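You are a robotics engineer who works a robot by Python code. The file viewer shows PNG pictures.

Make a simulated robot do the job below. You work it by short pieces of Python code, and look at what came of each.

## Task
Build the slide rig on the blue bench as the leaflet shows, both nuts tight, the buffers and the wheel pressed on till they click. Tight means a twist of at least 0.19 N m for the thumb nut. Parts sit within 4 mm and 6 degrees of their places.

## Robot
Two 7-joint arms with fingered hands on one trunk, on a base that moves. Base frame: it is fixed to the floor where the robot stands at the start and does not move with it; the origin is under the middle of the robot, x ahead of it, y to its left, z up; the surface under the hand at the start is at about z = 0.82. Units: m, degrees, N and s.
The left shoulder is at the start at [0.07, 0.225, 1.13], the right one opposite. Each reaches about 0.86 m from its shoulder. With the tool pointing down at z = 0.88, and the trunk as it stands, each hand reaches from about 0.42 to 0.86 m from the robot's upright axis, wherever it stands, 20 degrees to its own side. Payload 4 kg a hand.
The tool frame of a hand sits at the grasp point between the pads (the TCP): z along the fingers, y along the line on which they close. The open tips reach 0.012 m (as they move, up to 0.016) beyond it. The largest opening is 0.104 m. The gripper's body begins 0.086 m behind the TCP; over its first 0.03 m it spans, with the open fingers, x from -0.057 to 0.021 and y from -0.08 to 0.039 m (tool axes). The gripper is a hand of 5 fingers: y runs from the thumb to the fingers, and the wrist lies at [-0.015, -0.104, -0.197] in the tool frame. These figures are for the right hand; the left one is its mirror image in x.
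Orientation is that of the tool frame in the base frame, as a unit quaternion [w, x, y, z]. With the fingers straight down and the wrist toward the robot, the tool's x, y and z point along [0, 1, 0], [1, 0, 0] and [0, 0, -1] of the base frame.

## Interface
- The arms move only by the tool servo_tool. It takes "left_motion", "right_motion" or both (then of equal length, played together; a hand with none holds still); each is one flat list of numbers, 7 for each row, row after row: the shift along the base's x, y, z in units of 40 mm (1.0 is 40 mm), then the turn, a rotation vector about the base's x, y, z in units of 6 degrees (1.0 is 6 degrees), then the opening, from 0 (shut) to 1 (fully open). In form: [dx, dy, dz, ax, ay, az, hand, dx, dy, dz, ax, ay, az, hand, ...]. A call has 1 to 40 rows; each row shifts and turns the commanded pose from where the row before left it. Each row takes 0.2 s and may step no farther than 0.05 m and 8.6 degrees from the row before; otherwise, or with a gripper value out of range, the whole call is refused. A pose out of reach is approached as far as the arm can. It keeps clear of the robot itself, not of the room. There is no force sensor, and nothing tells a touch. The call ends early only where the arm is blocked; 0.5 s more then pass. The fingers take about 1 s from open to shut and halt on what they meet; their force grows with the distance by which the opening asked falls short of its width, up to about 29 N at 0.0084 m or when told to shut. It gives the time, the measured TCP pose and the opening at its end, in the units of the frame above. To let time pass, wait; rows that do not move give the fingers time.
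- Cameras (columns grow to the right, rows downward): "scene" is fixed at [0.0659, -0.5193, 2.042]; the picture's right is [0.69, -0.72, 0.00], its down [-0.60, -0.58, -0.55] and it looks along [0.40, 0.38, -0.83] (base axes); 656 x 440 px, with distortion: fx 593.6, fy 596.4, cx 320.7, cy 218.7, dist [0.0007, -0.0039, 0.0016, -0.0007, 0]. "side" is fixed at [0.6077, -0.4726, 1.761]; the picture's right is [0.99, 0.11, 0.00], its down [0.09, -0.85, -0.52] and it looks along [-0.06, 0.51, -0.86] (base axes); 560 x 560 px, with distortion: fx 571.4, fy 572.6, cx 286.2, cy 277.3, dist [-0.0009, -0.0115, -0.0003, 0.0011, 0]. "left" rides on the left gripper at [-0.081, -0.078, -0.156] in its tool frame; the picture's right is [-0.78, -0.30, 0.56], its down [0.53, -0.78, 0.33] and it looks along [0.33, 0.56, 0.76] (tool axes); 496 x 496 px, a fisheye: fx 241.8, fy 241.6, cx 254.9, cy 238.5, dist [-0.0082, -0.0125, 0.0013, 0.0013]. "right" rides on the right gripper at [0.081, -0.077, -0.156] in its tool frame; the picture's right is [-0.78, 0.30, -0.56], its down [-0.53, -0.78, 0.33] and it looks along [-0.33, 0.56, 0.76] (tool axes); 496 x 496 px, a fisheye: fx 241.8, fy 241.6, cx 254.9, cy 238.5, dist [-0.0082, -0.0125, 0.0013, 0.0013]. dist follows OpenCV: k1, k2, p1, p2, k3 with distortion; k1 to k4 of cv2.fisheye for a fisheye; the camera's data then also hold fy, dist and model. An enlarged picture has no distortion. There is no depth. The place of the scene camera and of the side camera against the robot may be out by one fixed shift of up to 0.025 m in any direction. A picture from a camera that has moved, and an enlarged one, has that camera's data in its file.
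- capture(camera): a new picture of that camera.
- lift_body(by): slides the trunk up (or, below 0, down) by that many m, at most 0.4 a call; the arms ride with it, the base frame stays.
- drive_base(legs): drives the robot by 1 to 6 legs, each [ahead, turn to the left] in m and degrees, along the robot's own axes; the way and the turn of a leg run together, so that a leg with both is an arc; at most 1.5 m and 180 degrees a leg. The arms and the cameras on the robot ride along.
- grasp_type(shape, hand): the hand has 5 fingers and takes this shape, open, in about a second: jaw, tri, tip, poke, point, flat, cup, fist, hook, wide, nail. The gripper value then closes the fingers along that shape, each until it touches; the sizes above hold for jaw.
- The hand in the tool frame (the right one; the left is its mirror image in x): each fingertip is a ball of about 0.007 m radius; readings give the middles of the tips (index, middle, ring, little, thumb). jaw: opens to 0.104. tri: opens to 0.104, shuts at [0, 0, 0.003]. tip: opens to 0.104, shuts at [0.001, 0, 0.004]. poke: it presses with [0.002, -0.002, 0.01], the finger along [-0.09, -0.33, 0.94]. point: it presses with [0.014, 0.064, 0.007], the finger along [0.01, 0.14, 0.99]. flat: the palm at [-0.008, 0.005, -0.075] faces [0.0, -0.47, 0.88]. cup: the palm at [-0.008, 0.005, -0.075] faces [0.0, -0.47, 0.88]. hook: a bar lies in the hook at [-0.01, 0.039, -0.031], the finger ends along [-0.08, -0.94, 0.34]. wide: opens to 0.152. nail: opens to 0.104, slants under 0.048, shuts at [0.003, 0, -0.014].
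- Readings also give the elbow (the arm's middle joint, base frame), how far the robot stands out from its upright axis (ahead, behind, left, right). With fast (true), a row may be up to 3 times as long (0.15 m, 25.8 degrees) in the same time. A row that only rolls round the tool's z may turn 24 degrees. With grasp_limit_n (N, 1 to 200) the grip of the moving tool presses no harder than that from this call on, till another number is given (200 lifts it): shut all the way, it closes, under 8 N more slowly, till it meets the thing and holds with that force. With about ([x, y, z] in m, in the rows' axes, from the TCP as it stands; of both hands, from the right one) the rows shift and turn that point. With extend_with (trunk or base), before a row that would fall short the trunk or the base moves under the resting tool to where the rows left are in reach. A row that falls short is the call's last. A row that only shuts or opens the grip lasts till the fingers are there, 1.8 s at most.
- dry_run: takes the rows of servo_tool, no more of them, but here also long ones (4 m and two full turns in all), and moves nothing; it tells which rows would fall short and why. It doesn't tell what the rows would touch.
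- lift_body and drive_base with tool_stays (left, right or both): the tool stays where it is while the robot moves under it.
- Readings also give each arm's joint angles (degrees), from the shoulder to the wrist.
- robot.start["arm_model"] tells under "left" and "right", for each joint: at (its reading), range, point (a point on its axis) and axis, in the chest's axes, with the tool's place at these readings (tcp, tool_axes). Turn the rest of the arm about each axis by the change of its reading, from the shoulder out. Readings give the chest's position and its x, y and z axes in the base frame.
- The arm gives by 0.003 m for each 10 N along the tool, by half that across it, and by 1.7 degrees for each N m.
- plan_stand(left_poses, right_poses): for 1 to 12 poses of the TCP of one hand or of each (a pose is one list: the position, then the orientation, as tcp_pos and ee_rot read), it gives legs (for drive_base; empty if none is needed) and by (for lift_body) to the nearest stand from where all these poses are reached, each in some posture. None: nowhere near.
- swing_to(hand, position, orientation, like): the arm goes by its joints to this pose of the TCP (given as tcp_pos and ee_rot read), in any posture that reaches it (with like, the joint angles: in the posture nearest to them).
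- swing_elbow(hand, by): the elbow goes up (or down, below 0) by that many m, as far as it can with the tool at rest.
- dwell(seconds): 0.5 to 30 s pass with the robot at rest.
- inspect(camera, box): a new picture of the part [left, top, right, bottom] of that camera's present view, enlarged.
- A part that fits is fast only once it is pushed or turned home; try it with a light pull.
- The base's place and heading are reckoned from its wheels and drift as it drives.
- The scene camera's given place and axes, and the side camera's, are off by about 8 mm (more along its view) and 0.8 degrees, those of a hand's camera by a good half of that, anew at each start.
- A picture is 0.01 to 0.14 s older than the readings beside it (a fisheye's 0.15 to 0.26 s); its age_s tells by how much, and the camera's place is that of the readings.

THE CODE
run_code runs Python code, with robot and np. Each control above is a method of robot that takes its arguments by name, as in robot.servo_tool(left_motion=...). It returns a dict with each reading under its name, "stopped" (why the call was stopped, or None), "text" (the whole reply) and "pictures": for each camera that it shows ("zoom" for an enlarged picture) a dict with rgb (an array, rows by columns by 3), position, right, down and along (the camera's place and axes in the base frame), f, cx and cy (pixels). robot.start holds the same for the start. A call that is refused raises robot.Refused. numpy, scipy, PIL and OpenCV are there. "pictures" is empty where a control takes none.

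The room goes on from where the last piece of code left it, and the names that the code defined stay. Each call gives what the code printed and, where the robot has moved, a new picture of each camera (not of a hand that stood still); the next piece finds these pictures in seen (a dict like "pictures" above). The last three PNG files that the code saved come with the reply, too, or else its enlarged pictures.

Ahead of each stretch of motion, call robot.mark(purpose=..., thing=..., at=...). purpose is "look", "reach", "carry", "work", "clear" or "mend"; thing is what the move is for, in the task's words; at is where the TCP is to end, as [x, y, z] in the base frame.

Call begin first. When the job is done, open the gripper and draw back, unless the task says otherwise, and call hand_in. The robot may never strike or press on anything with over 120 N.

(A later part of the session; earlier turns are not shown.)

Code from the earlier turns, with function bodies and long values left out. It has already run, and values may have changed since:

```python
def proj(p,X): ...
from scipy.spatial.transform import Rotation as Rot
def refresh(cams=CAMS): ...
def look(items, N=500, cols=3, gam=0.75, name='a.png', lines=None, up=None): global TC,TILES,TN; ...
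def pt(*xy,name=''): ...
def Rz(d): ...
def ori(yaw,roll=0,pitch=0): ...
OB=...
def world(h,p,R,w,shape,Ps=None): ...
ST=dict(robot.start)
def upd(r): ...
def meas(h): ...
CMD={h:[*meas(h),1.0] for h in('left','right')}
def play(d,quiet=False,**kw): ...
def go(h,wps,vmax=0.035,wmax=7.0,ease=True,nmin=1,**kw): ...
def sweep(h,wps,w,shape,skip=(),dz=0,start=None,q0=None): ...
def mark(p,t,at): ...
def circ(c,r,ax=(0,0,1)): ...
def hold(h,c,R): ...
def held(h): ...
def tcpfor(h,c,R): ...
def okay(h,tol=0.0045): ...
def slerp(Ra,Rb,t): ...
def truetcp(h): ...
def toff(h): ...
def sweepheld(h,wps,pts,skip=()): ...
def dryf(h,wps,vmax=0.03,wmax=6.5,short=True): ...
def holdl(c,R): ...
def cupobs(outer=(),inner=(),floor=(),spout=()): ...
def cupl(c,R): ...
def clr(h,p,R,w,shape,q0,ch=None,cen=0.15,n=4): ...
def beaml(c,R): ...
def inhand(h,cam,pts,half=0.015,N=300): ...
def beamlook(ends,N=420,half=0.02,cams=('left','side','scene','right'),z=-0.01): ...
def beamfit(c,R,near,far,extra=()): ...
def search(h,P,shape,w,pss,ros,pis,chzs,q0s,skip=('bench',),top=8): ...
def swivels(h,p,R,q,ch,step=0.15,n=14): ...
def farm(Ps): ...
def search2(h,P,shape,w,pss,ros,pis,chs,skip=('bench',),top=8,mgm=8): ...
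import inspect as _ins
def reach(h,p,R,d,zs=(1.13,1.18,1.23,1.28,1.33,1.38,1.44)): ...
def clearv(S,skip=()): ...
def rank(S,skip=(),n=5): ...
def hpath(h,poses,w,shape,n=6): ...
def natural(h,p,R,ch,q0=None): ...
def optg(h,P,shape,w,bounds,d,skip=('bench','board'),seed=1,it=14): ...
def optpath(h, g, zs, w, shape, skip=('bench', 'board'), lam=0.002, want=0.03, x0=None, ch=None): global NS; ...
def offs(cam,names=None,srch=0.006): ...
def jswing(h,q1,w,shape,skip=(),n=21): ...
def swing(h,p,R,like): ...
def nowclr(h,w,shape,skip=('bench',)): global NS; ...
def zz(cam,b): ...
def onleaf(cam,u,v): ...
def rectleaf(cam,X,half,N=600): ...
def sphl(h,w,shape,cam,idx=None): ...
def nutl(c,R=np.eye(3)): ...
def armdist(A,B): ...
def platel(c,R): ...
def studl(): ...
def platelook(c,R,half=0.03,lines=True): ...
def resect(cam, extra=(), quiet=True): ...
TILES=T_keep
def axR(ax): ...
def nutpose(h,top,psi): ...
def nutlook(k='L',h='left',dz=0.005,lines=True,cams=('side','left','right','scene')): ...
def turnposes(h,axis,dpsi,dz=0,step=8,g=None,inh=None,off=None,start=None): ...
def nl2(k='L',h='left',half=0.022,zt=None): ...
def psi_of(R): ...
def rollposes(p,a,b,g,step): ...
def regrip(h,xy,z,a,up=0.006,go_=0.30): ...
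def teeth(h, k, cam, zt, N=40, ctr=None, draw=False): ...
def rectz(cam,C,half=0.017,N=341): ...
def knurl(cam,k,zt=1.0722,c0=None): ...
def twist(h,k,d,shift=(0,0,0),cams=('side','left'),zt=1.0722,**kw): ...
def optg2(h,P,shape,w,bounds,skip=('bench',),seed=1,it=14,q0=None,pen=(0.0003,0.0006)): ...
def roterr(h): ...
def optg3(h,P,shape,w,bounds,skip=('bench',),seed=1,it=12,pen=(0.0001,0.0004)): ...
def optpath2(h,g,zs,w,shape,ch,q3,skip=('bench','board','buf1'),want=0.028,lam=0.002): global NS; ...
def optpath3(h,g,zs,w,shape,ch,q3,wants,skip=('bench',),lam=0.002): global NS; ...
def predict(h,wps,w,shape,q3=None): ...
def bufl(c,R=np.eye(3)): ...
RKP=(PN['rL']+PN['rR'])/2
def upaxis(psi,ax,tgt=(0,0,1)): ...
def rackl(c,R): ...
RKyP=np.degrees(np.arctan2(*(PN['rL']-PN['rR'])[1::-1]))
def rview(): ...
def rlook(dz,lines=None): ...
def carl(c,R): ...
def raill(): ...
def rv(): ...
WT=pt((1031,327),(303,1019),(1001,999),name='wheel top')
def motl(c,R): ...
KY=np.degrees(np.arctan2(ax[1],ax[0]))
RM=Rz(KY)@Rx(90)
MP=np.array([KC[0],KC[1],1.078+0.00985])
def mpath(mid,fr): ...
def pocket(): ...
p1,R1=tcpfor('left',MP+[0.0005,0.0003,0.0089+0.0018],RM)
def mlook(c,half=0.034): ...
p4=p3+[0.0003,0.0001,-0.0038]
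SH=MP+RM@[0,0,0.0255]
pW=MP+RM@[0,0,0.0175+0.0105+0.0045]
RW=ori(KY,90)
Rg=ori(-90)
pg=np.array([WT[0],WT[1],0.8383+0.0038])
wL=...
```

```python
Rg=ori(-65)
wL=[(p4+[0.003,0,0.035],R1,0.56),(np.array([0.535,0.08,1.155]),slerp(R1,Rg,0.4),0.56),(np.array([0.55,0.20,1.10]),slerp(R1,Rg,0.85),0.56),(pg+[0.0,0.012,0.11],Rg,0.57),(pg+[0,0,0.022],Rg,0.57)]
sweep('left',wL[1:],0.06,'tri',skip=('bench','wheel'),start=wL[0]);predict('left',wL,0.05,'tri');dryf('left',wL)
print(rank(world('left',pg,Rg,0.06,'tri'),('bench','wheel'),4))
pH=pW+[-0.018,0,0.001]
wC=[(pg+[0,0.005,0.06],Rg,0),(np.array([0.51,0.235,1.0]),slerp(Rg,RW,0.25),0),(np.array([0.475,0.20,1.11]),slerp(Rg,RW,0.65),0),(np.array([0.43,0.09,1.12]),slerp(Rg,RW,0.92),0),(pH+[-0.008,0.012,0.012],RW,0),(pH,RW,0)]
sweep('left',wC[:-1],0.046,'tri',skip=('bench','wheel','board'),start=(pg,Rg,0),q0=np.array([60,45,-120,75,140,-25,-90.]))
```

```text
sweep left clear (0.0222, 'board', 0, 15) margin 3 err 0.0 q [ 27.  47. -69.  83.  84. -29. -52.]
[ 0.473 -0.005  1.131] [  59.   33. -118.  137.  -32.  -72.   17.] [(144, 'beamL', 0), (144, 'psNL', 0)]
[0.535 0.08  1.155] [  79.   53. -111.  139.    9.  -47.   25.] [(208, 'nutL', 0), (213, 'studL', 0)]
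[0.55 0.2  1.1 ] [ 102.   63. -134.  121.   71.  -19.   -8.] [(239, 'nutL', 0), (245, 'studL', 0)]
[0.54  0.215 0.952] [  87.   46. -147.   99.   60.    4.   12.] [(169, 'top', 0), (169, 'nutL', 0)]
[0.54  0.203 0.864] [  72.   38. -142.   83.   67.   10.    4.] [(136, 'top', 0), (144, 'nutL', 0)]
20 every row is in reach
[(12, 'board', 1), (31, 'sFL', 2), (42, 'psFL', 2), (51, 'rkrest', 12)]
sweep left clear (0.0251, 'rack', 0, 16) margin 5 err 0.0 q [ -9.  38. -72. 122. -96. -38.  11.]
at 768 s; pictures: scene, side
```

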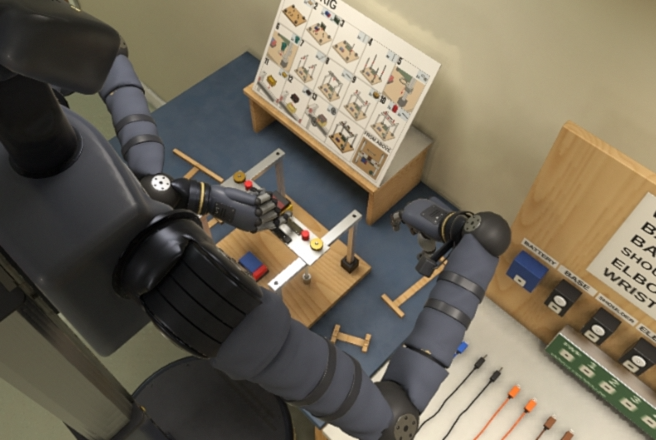

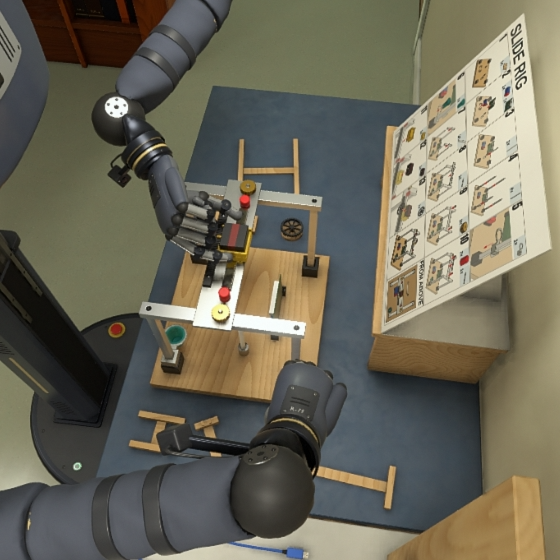

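```python
Rg=ori(-85)
wL=[(p4+[0.003,0,0.035],R1,0.56),(np.array([0.535,0.08,1.155]),slerp(R1,Rg,0.4),0.56),(np.array([0.548,0.20,1.10]),slerp(R1,Rg,0.85),0.56),(pg+[0.0,0.012,0.11],Rg,0.57),(pg+[0,0,0.022],Rg,0.57)]
sweep('left',wL[1:],0.06,'tri',skip=('bench','wheel'),start=wL[0]);predict('left',wL,0.05,'tri')
assert dryf('left',wL)
go('left',wL[:1],vmax=0.015,quiet=True)
print(rank(world('left',*meas('left'),0.104,'tri'),(),3))
mark('reach','wheel',pg)
upd(robot.grasp_type(shape='tri',hand='left'));CMD['left'][2]=1.0
go('left',wL[1:],vmax=0.032,wmax=6.5)
rview();nowclr('left',0.06,'tri')
def wheell(c,R): return circ(c,0.0228,R[:,2])+circ(c-R[:,2]*0.006,0.0228,R[:,2])+circ(c,0.005,R[:,2])+circ(c-R[:,2]*0.0135,0.005,R[:,2])
look([('left',WT,0.04),('side',MP+[-0.025,0,-0.01],0.025),('scene',MP+[-0.025,0,-0.01],0.025),('right',MP+[-0.025,0,-0.01],0.025)],N=680,cols=2,gam=0.6,lines=wheell(WT,np.eye(3)))
```

```text
sweep left clear (0.0218, 'board', 0, 15) margin 3 err 0.0 q [ 28.  43. -63.  75.  94. -46. -79.]
[ 0.473 -0.005  1.131] [  59.   33. -118.  137.  -32.  -72.   17.] [(144, 'beamL', 0), (144, 'psNL', 0)]
[0.535 0.08  1.155] [  87.   53. -116.  137.   16.  -39.   17.] [(213, 'nutL', 0), (217, 'studL', 0)]
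[0.548 0.2   1.1  ] [ 110.   56. -144.  115.  122.  -18.  -67.] [(248, 'nutL', 0), (255, 'studL', 0)]
[0.54  0.215 0.952] [  82.   48. -136.   92.  151.  -20.  -98.] [(177, 'leaf', 0), (178, 'top', 0)]
[0.54  0.203 0.864] [  64.   41. -125.   75.  155.  -22. -109.] [(128, 'shelf', 0), (135, 'leaf', 0)]
20 every row is in reach
[(39, 'motor', 0), (43, 'carr', 0), (44, 'bufR', 0)]
t=774.5 left tcp [0.5438 0.202  0.8615] err mm [ 3.6 -1.4 -2.6] rot [-0.1 -0.  -0.2] w 0.0585 q [  55   43 -109   74  132  -27  -93] chest z 1.4401
left resect n 8 d [-0.26 -1.23 -2.07 -0.01  0.07 -0.06] rms 0.21
right resect n 15 d [ 0.74  0.32 -0.94 -0.13 -0.04  0.  ] rms 0.04
left true-cmd [ 2.3 -0.6  1.2] read-cmd [ 3.6 -1.4 -2.6]
hand [(13, 'wheel', 4), (19, 'board', 0), (33, 'sFL', 5), (39, 'psFL', 6)] forearm [(123, 'shelf', 0), (130, 'leaf', 0)] elbow [0.3859, 0.4378, 1.2901]
at 775 s; pictures: scene, left, side, a.png
```

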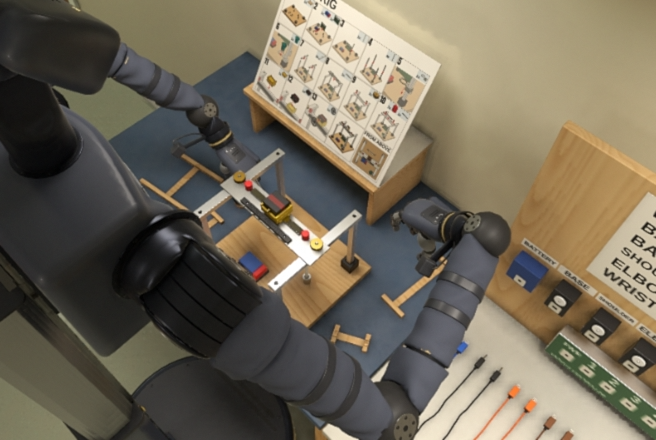

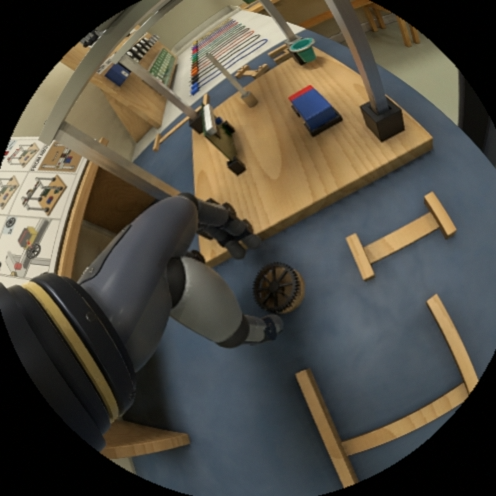

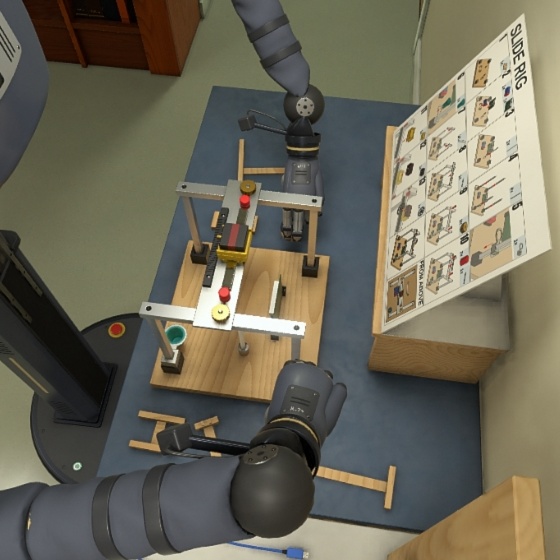

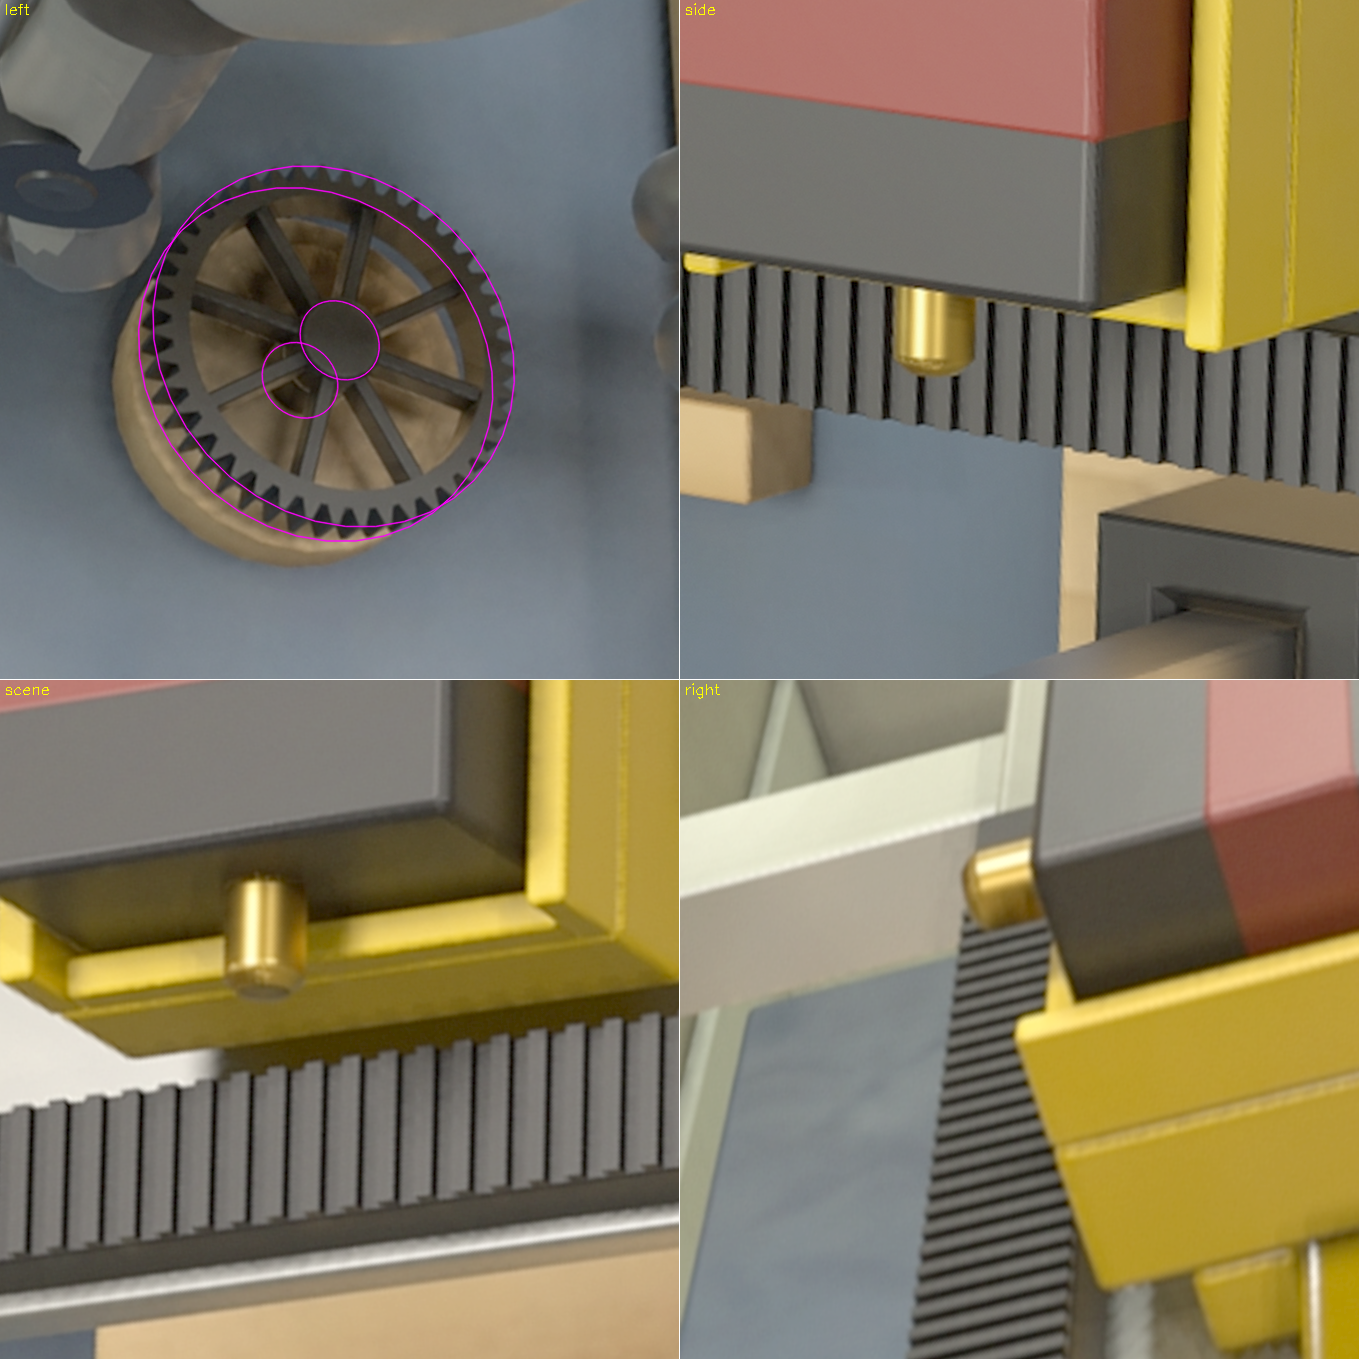

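```python
SHt=pt((933,368),(266,992),(965,888),name='shaft tip');print((SHt-SH)*1000)
from scipy.ndimage import map_coordinates as mc_
def samp(t,X):
    q=proj(t,X);g=t['rgb'].astype(float).mean(2);return mc_(g,[q[:,1],q[:,0]],order=1,mode='nearest')
s=np.linspace(-0.016,0.016,641)
for i in(1,2):
    v=np.mean([samp(TILES[i],np.array([RKP[0]+dx,RKP[1],1.066])+np.outer(s,Rz(RKyP)[:,0])) for dx in(-0.003,-0.0015,0)],0);v=v-v.mean()
    pp=np.linspace(0.0027,0.0035,161);A=[np.sum(-v*np.exp(2j*np.pi*s/p)) for p in pp];k=np.argmax(np.abs(A));print('pitch',pp[k],'dark face at s=',np.angle(A[k])/2/np.pi*pp[k]*1000,'shaft s',(SHt-RKP)@Rz(RKyP)[:,0]*1000)
th=np.radians(np.arange(0,360,0.25))
for r in(0.0215,0.022):
    v=samp(TILES[0],WT+r*np.c_[np.cos(th),np.sin(th),0*th]);m=(np.cos(th-np.radians(-40))>0.3);v=(v-v[m].mean())*m
    A={n:np.sum(-v*np.exp(1j*n*th)) for n in range(40,50)};n=max(A,key=lambda k:abs(A[k]));print(n,np.degrees(np.angle(A[n]))/n,[round(abs(A[k])) for k in A])
```

```text
shaft tip [ 0.4507 -0.0045  1.0886] err [0.3 0.3 0.3]
[-0.34   -0.0812  0.7103]
pitch 0.0030700000000000002 dark face at s= -0.6068811343375035 shaft s -1.0134111568711808
pitch 0.003115 dark face at s= -0.4524036387136219 shaft s -1.0134111568711808
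44 -1.8111108997683139 [505, 703, 2098, 3176, 3494, 3141, 2423, 1612, 923, 412]
44 -1.844176390338327 [951, 261, 1761, 3703, 4364, 3528, 2052, 983, 731, 653]
at 775 s; pictures: none, as the robot has not moved
```

```python
Rg=ori(-84.4);pg=np.array([WT[0]-0.0015,WT[1]+0.0008,0.8418])
go('left',[(pg,Rg,0.54)],vmax=0.009,nmin=3)
refresh();resect('left');resect('right');toff('left')
pt_,Rt_=truetcp('left')
for i in(0,1,4): print(((Rg.T@(pt_+Rt_@np.array(ST['left_fingertips'][i])-WT))*1000).round(1))
look([('left',WT,0.042),('right',WT,0.042),('side',WT,0.042)],N=680,cols=2,gam=0.55,lines=wheell(WT,np.eye(3)))
```

```text
t=775.6 left tcp [0.5414 0.2049 0.842 ] err mm [2.7 0.7 0.2] rot [-0.1 -0.  -0.3] w 0.0564 q [  51   42 -106   70  133  -28  -97] chest z 1.4402
left resect n 7 d [ 0.12 -0.11 -1.16 -0.    0.12 -0.09] rms 0.16
right resect n 15 d [ 0.6   0.34 -0.98 -0.11 -0.05  0.01] rms 0.03
left true-cmd [1.7 0.3 1. ] read-cmd [2.7 0.7 0.2]
[-8.7 35.1  1.5]
[ 9.1 34.7  1.6]
[ -0.1 -38.1   0.7]
at 776 s; pictures: scene, left, side, a.png
```

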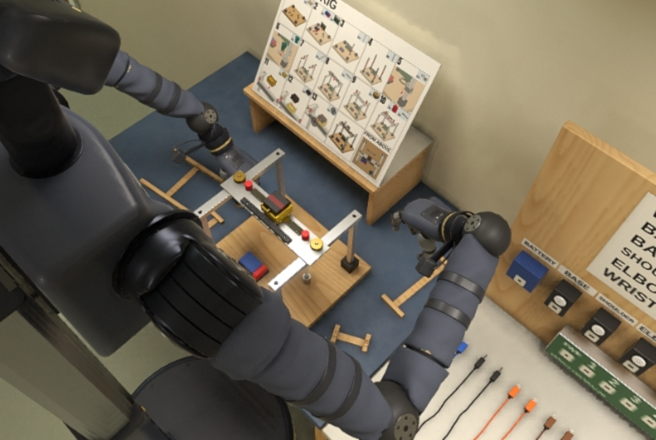

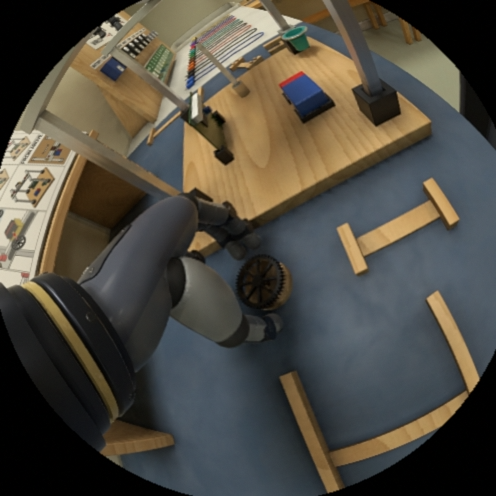

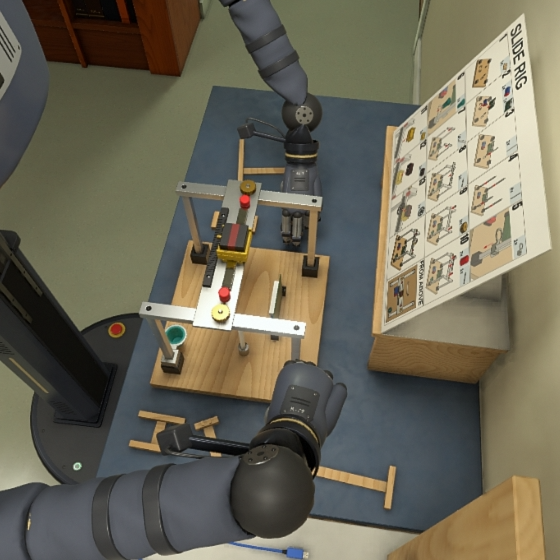

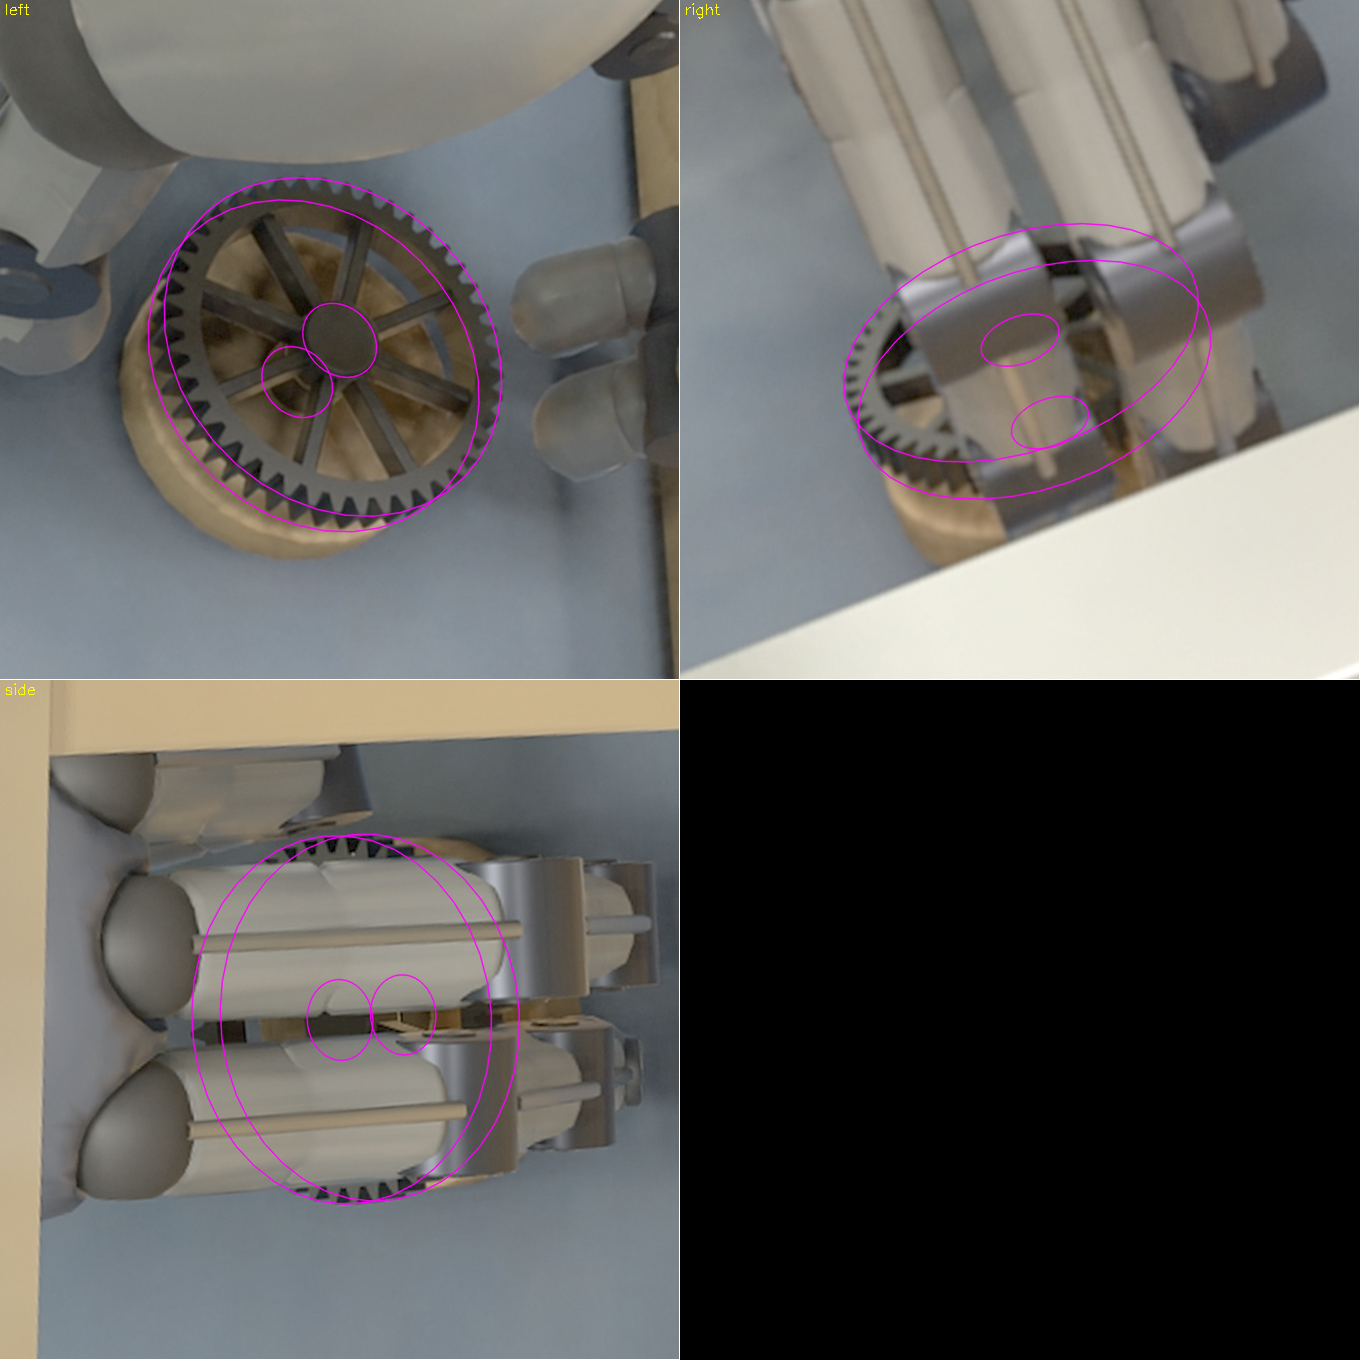

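```python
okay('left')
pg=pg+[0,-0.0005,-0.001]
play({'left':[(pg,Rg,0.52),(pg,Rg,0.5),(pg,Rg,0.0)]},grasp_limit_n=8)
refresh();resect('left');resect('right');toff('left')
pt_,Rt_=truetcp('left')
for i in(0,1,4): print(((Rg.T@(pt_+Rt_@np.array(ST['left_fingertips'][i])-WT))*1000).round(1))
look([('left',WT,0.042),('right',WT,0.042)],N=680,cols=2,gam=0.55,lines=wheell(WT,np.eye(3)))
```

```text
t=777.6 left tcp [0.5412 0.2047 0.84  ] err mm [ 2.5  1.  -0.8] rot [-0.1 -0.  -0.3] w 0.0382 q [  51   42 -106   69  133  -28  -97] chest z 1.4402
left resect n 7 d [-0.21  0.07  0.01 -0.08  0.27  0.01] rms 0.15
right resect n 15 d [ 0.65  0.24 -1.   -0.11 -0.05  0.02] rms 0.04
left true-cmd [ 1.5  1.1 -0.4] read-cmd [ 2.5  1.  -0.8]
[-8.7 24.4  4.3]
[ 9.3 24.9  4.4]
[ -0.1 -27.6   3. ]
at 778 s; pictures: scene, left, side, a.png
```

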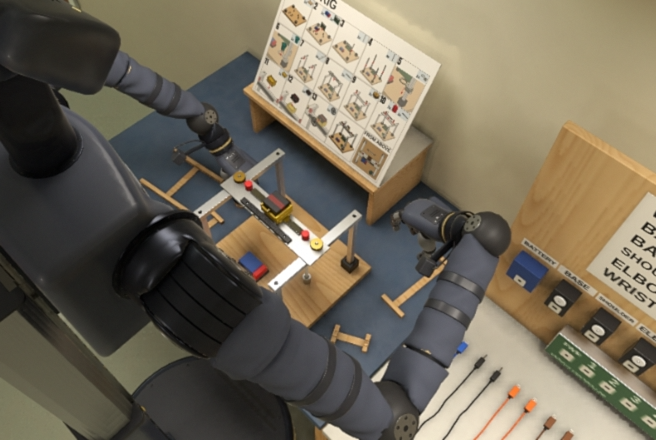

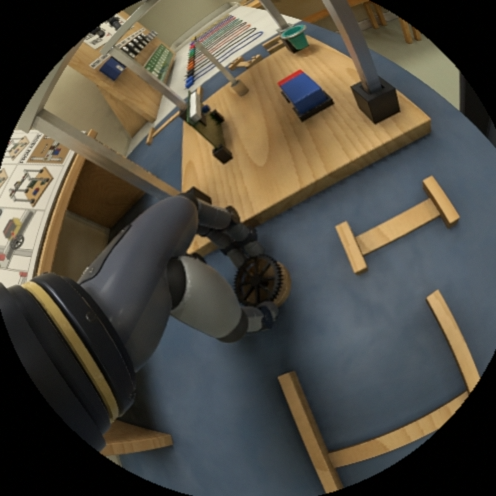

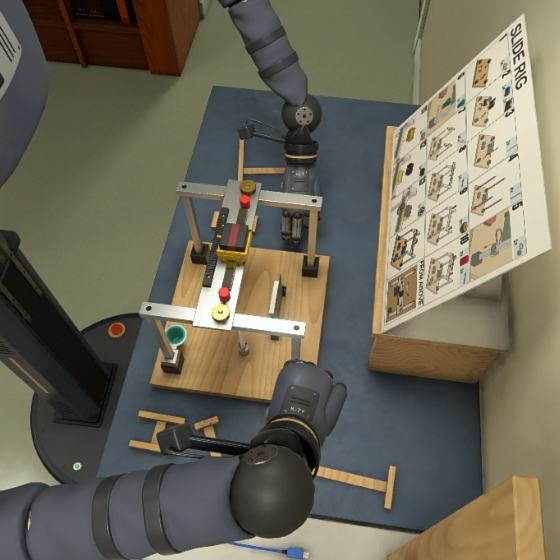

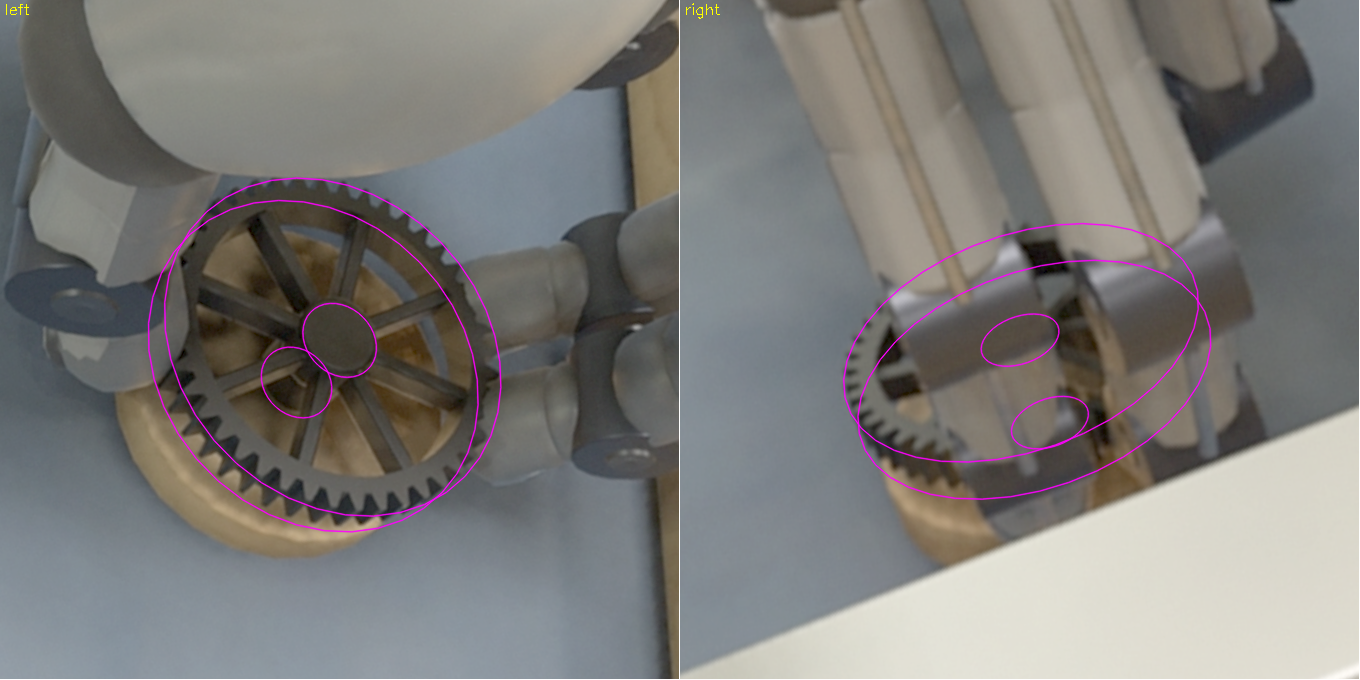

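```python
WR=Rz(-84.4-90)   # wheel x axis: the tooth that lies along -tool x
hold('left',WT+[0,0.0003,0],WR)
axn=-RM[:,2]   # shaft axis, towards the motor
def wpose(gap,k=3,dz=0.0,dy=0.0):
    # gap: hub end to shaft tip
    down=np.array([0,0,-1.]);Rw_=np.c_[down,np.cross(-axn,down),-axn]
    Rw_=Rot.from_rotvec(axn*np.radians(-k*360/44)).as_matrix()@Rw_
    return SHt-axn*(0.0135+gap)+[0,dy,dz],Rw_
cH,RwH=wpose(0.010)
pH,RH=tcpfor('left',cH,RwH);print(pH,RH.round(2))
pS,_=tcpfor('left',*wpose(-0.0075));print('seated',pS,rank(world('left',pS,RH,0.038,'tri'),(),6))
wC=[(pg+[0,0.003,0.04],Rg,0),(np.array([0.515,0.23,0.99]),slerp(Rg,RH,0.18),0),(np.array([0.485,0.205,1.11]),slerp(Rg,RH,0.55),0),(np.array([0.44,0.10,1.135]),slerp(Rg,RH,0.85),0),(pH+[-0.008,0.012,0.018],RH,0),(pH,RH,0)]
sweep('left',wC[1:-1],0.04,'tri',skip=('bench','wheel'),start=wC[0]);predict('left',wC+[(pS,RH,0)],0.04,'tri')
sweepheld('left',wC[:-1],[(0.019*np.cos(a),0.019*np.sin(a),-0.003,0.005) for a in np.arange(12)*np.pi/6]+[(0,0,-0.009,0.006)],skip=('bench','wheel','board'))
dryf('left',wC+[(pS,RH,0)])
```

```text
[ 0.4267 -0.0043  1.0871] [[ 0.01 -0.02  1.  ]
 [ 0.42 -0.91 -0.03]
 [ 0.91  0.42 -0.  ]]
seated [ 0.4442 -0.0048  1.0871] [(2, 'carr', 12), (2, 'rack', 12), (6, 'motor', 12), (11, 'top', 13), (18, 'rail', 12), (31, 'beamL', 26)]
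sweep left clear (0.0269, 'rack', 12, 15) margin 7 err 0.0 q [-40.  12. -31. 114. -13.  31. -69.]
[0.539 0.207 0.881] [  58.   46. -111.   79.  130.  -26.  -90.] [(139, 'shelf', 0), (145, 'leaf', 0)]
[0.515 0.23  0.99 ] [  73.   67. -123.  109.  115.   -8.  -82.] [(204, 'top', 0), (204, 'nutL', 0)]
[0.485 0.205 1.11 ] [  80.   82. -138.  135.  106.   27. -102.] [(225, 'beamL', 0), (226, 'psNL', 0)]
[0.44  0.1   1.135] [  54.   50. -138.  133.   96.   79. -129.] [(136, 'beamL', 0), (140, 'psNL', 0)]
[0.419 0.008 1.105] [  43.   24. -135.  114.   94.   95. -139.] [(78, 'beamL', 2), (83, 'psNL', 2)]
[ 0.427 -0.004  1.087] [  43.   21. -135.  109.   96.   95. -136.] [(63, 'beamL', 3), (67, 'psNL', 3)]
[ 0.444 -0.005  1.087] [  45.   21. -134.  108.   97.   94. -134.] [(50, 'beamL', 2), (54, 'psNL', 2)]
held clear (0.0237, 'rack', 11, 49)
21 every row is in reach
at 778 s; pictures: scene, side
```

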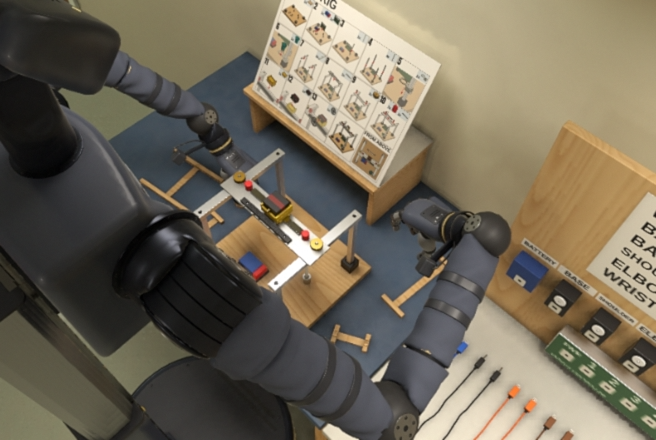

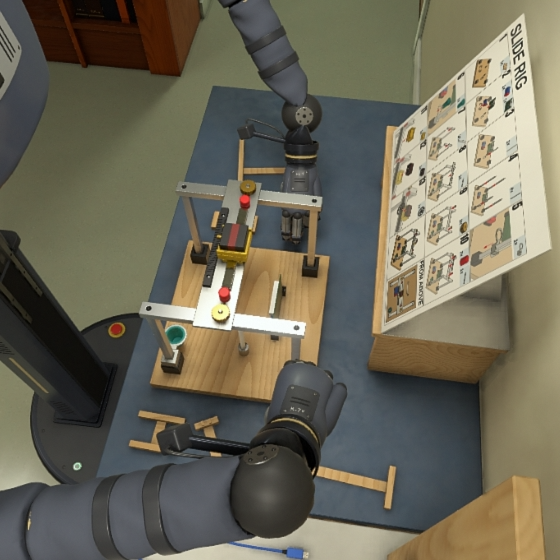

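```python
mark('carry','wheel',pH)
go('left',wC[:1],vmax=0.012,nmin=3)
refresh();resect('left');resect('right')
c,R=held('left')
look([('left',c-[0,0,0.01],0.05),('right',c-[0,0,0.01],0.05)],N=680,cols=2,gam=0.55,lines=wheell(c,R))
```

```text
t=779.1 left tcp [0.5413 0.2079 0.8809] err mm [2.6 1.2 0.1] rot [ 0.   0.  -0.2] w 0.038 q [  58   46 -111   78  131  -26  -91] chest z 1.4408
left resect n 10 d [ 1.77 -0.18 -1.83 -0.1   0.11  0.03] rms 0.17
right resect n 15 d [ 0.66  0.25 -1.05 -0.1  -0.05  0.02] rms 0.04
at 779 s; pictures: scene, left, side, a.png
```

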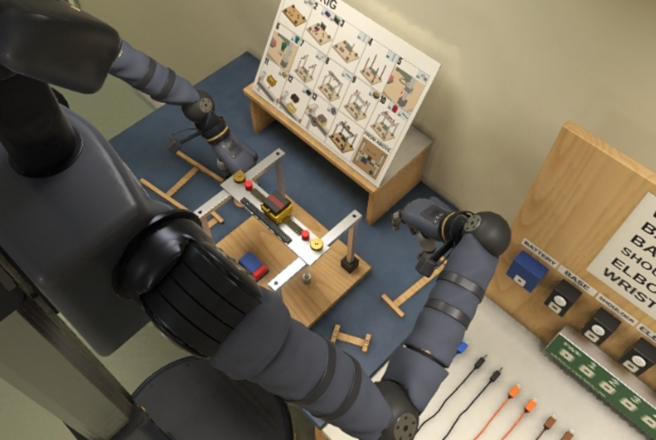

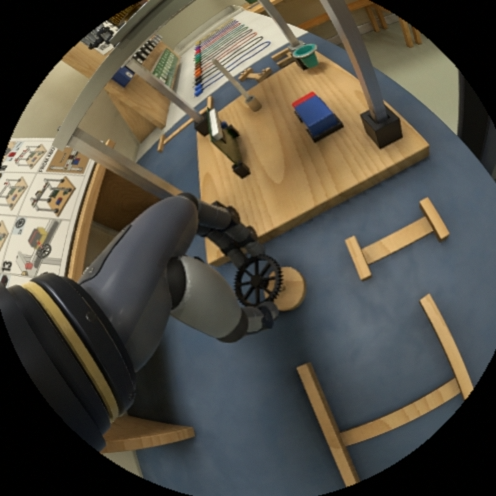

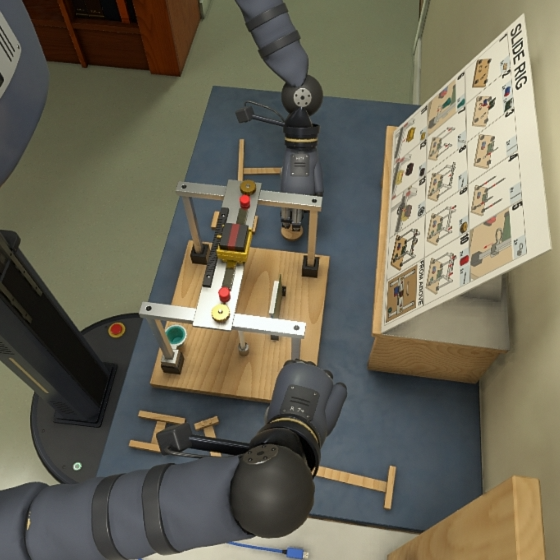

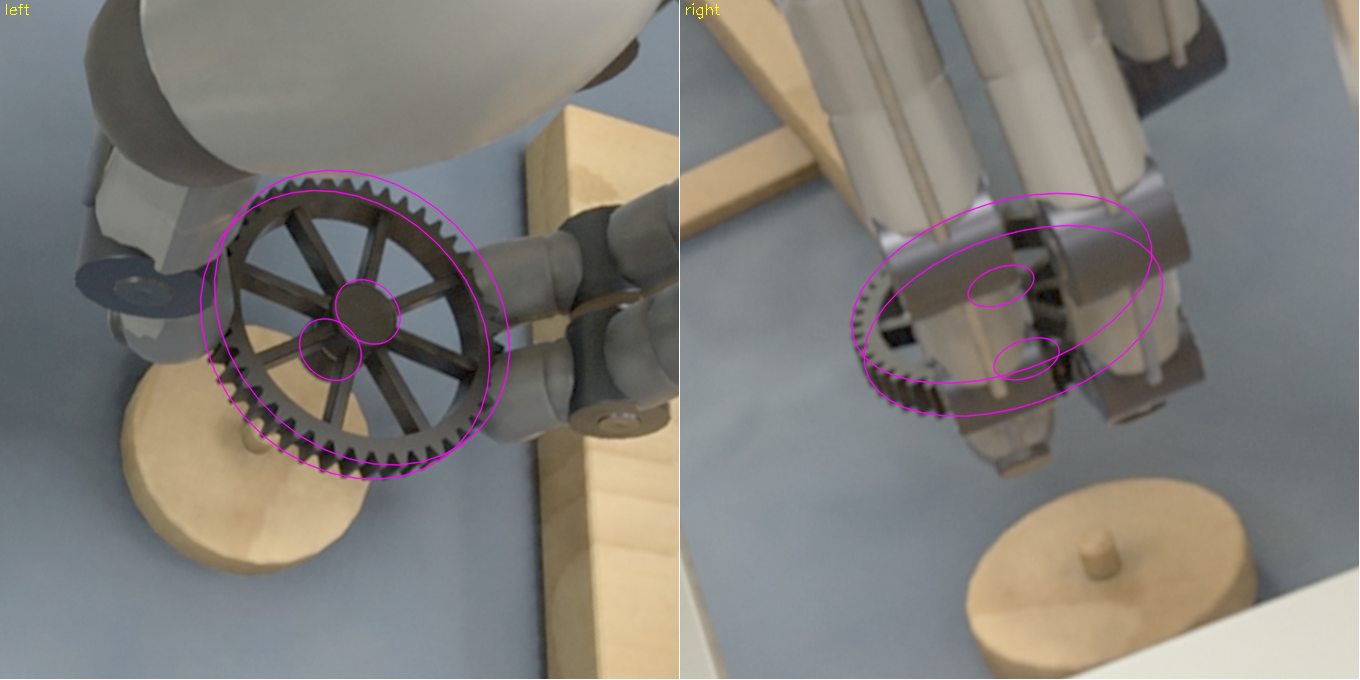

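```python
go('left',wC[1:],vmax=0.028,wmax=6)
rview();nowclr('left',0.04,'tri')
c,R=held('left')
def shaftl(tip=None,R_=None):
    tip=SHt if tip is None else tip;a=axn if R_ is None else -R_[:,2]
    return circ(tip+a*0.0007,0.0031,a)+circ(tip+a*0.008,0.0031,a)
look([(cam,c+axn*0.008,0.036) for cam in ('left','right','side','scene')],N=680,cols=2,gam=0.55,lines=wheell(c,R)+shaftl())
```

```text
t=783.6 left tcp [ 0.4292 -0.0037  1.0863] err mm [ 2.5  0.6 -0.8] rot [-0.   0.1  0. ] w 0.038 q [  29   30 -116  109   85   79 -136] chest z 1.4405
left resect n 5 d [-0.77 -0.01 -0.57 -0.11 -0.08  0.01] rms 0.03
right resect n 15 d [ 0.6   0.38 -1.08 -0.12 -0.04  0.01] rms 0.04
left true-cmd [-0.1  2.   1.9] read-cmd [ 2.5  0.6 -0.8]
hand [(6, 'rack', 12), (12, 'top', 12), (16, 'carr', 0), (19, 'motor', 4)] forearm [(76, 'beamL', 2), (81, 'psNL', 2)] elbow [0.3174, 0.3777, 1.1801]
at 784 s; pictures: scene, left, side, a.png
```

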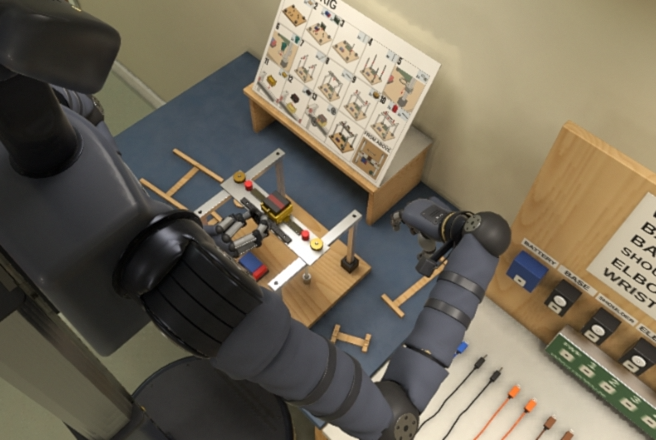

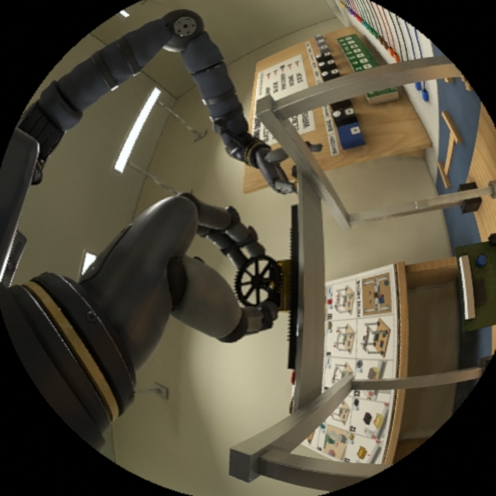

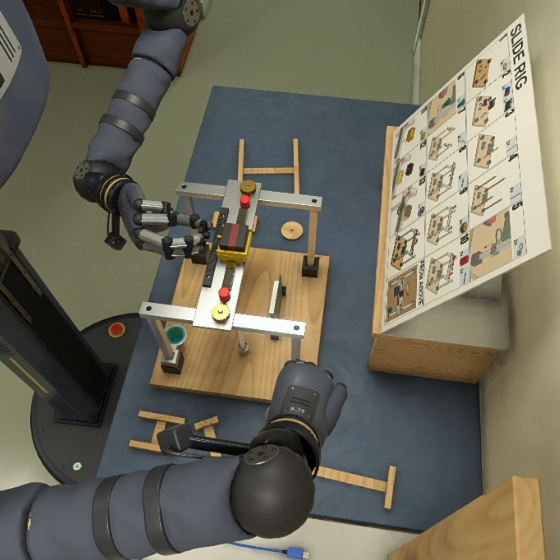

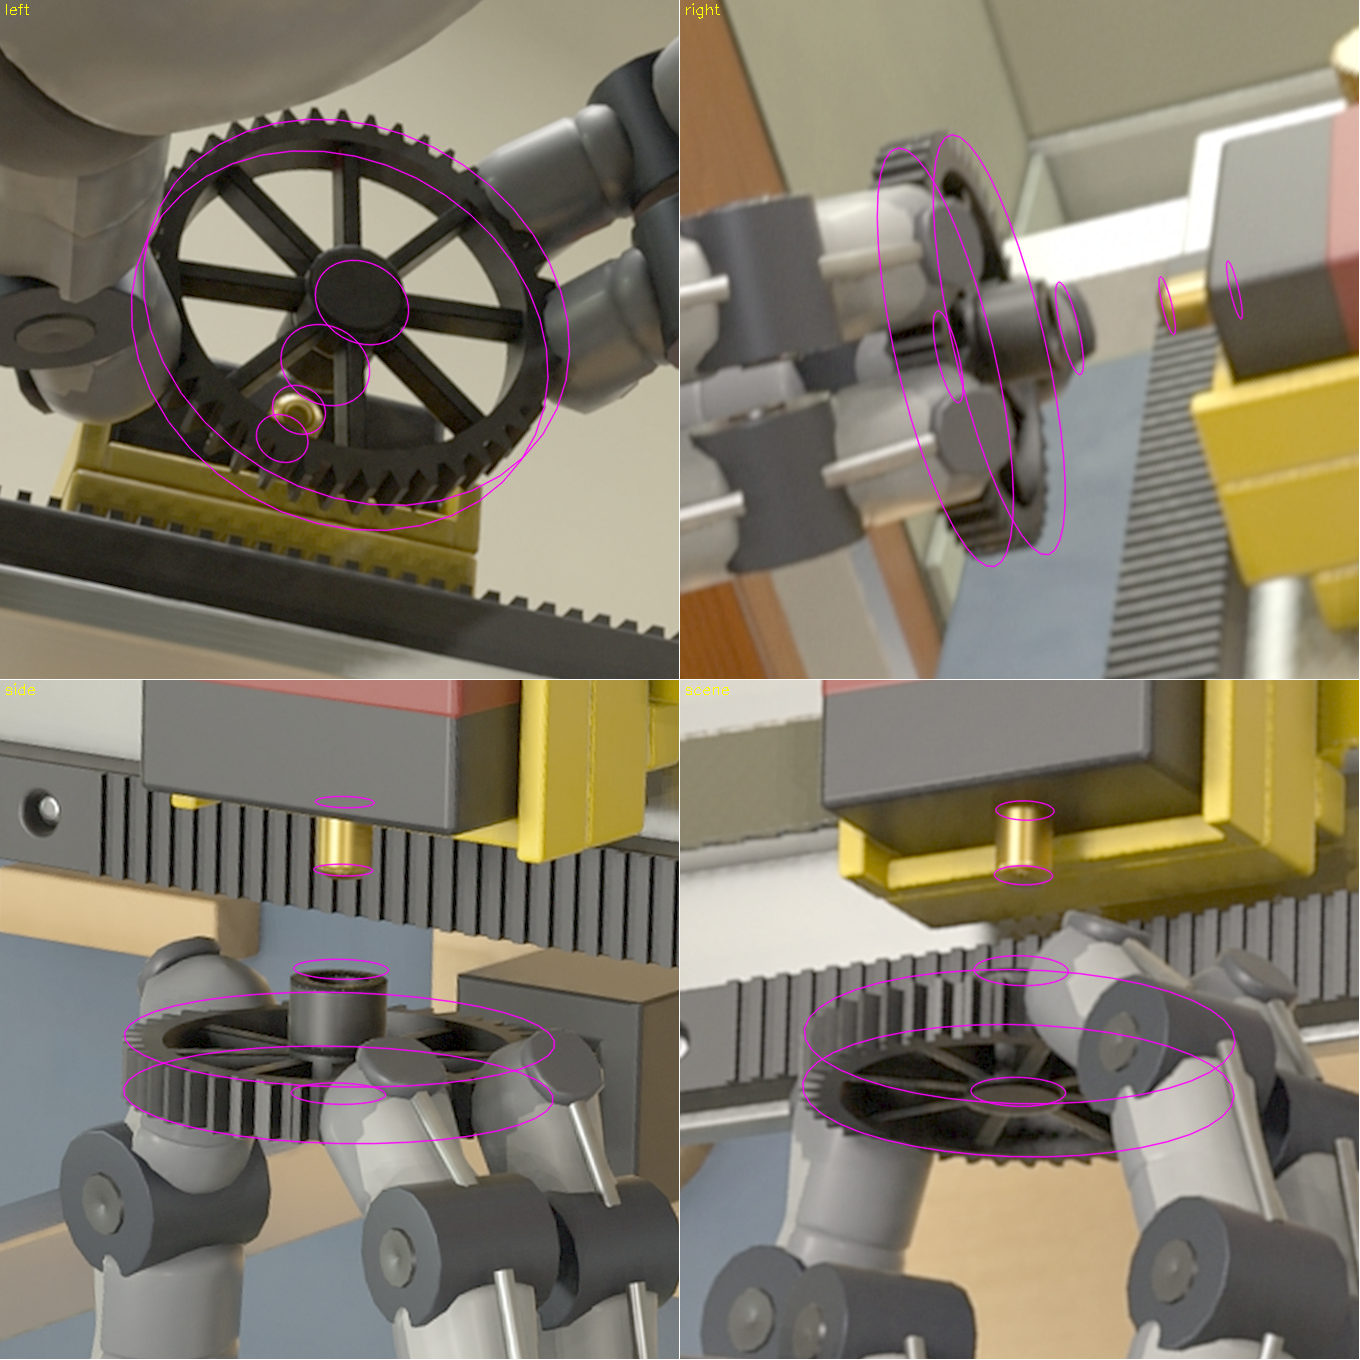

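```python
look([(cam,c+axn*0.007,0.027) for cam in ('left','right','side','scene')],N=700,cols=2,gam=0.45)
```

```text
at 784 s; pictures: a.png
```

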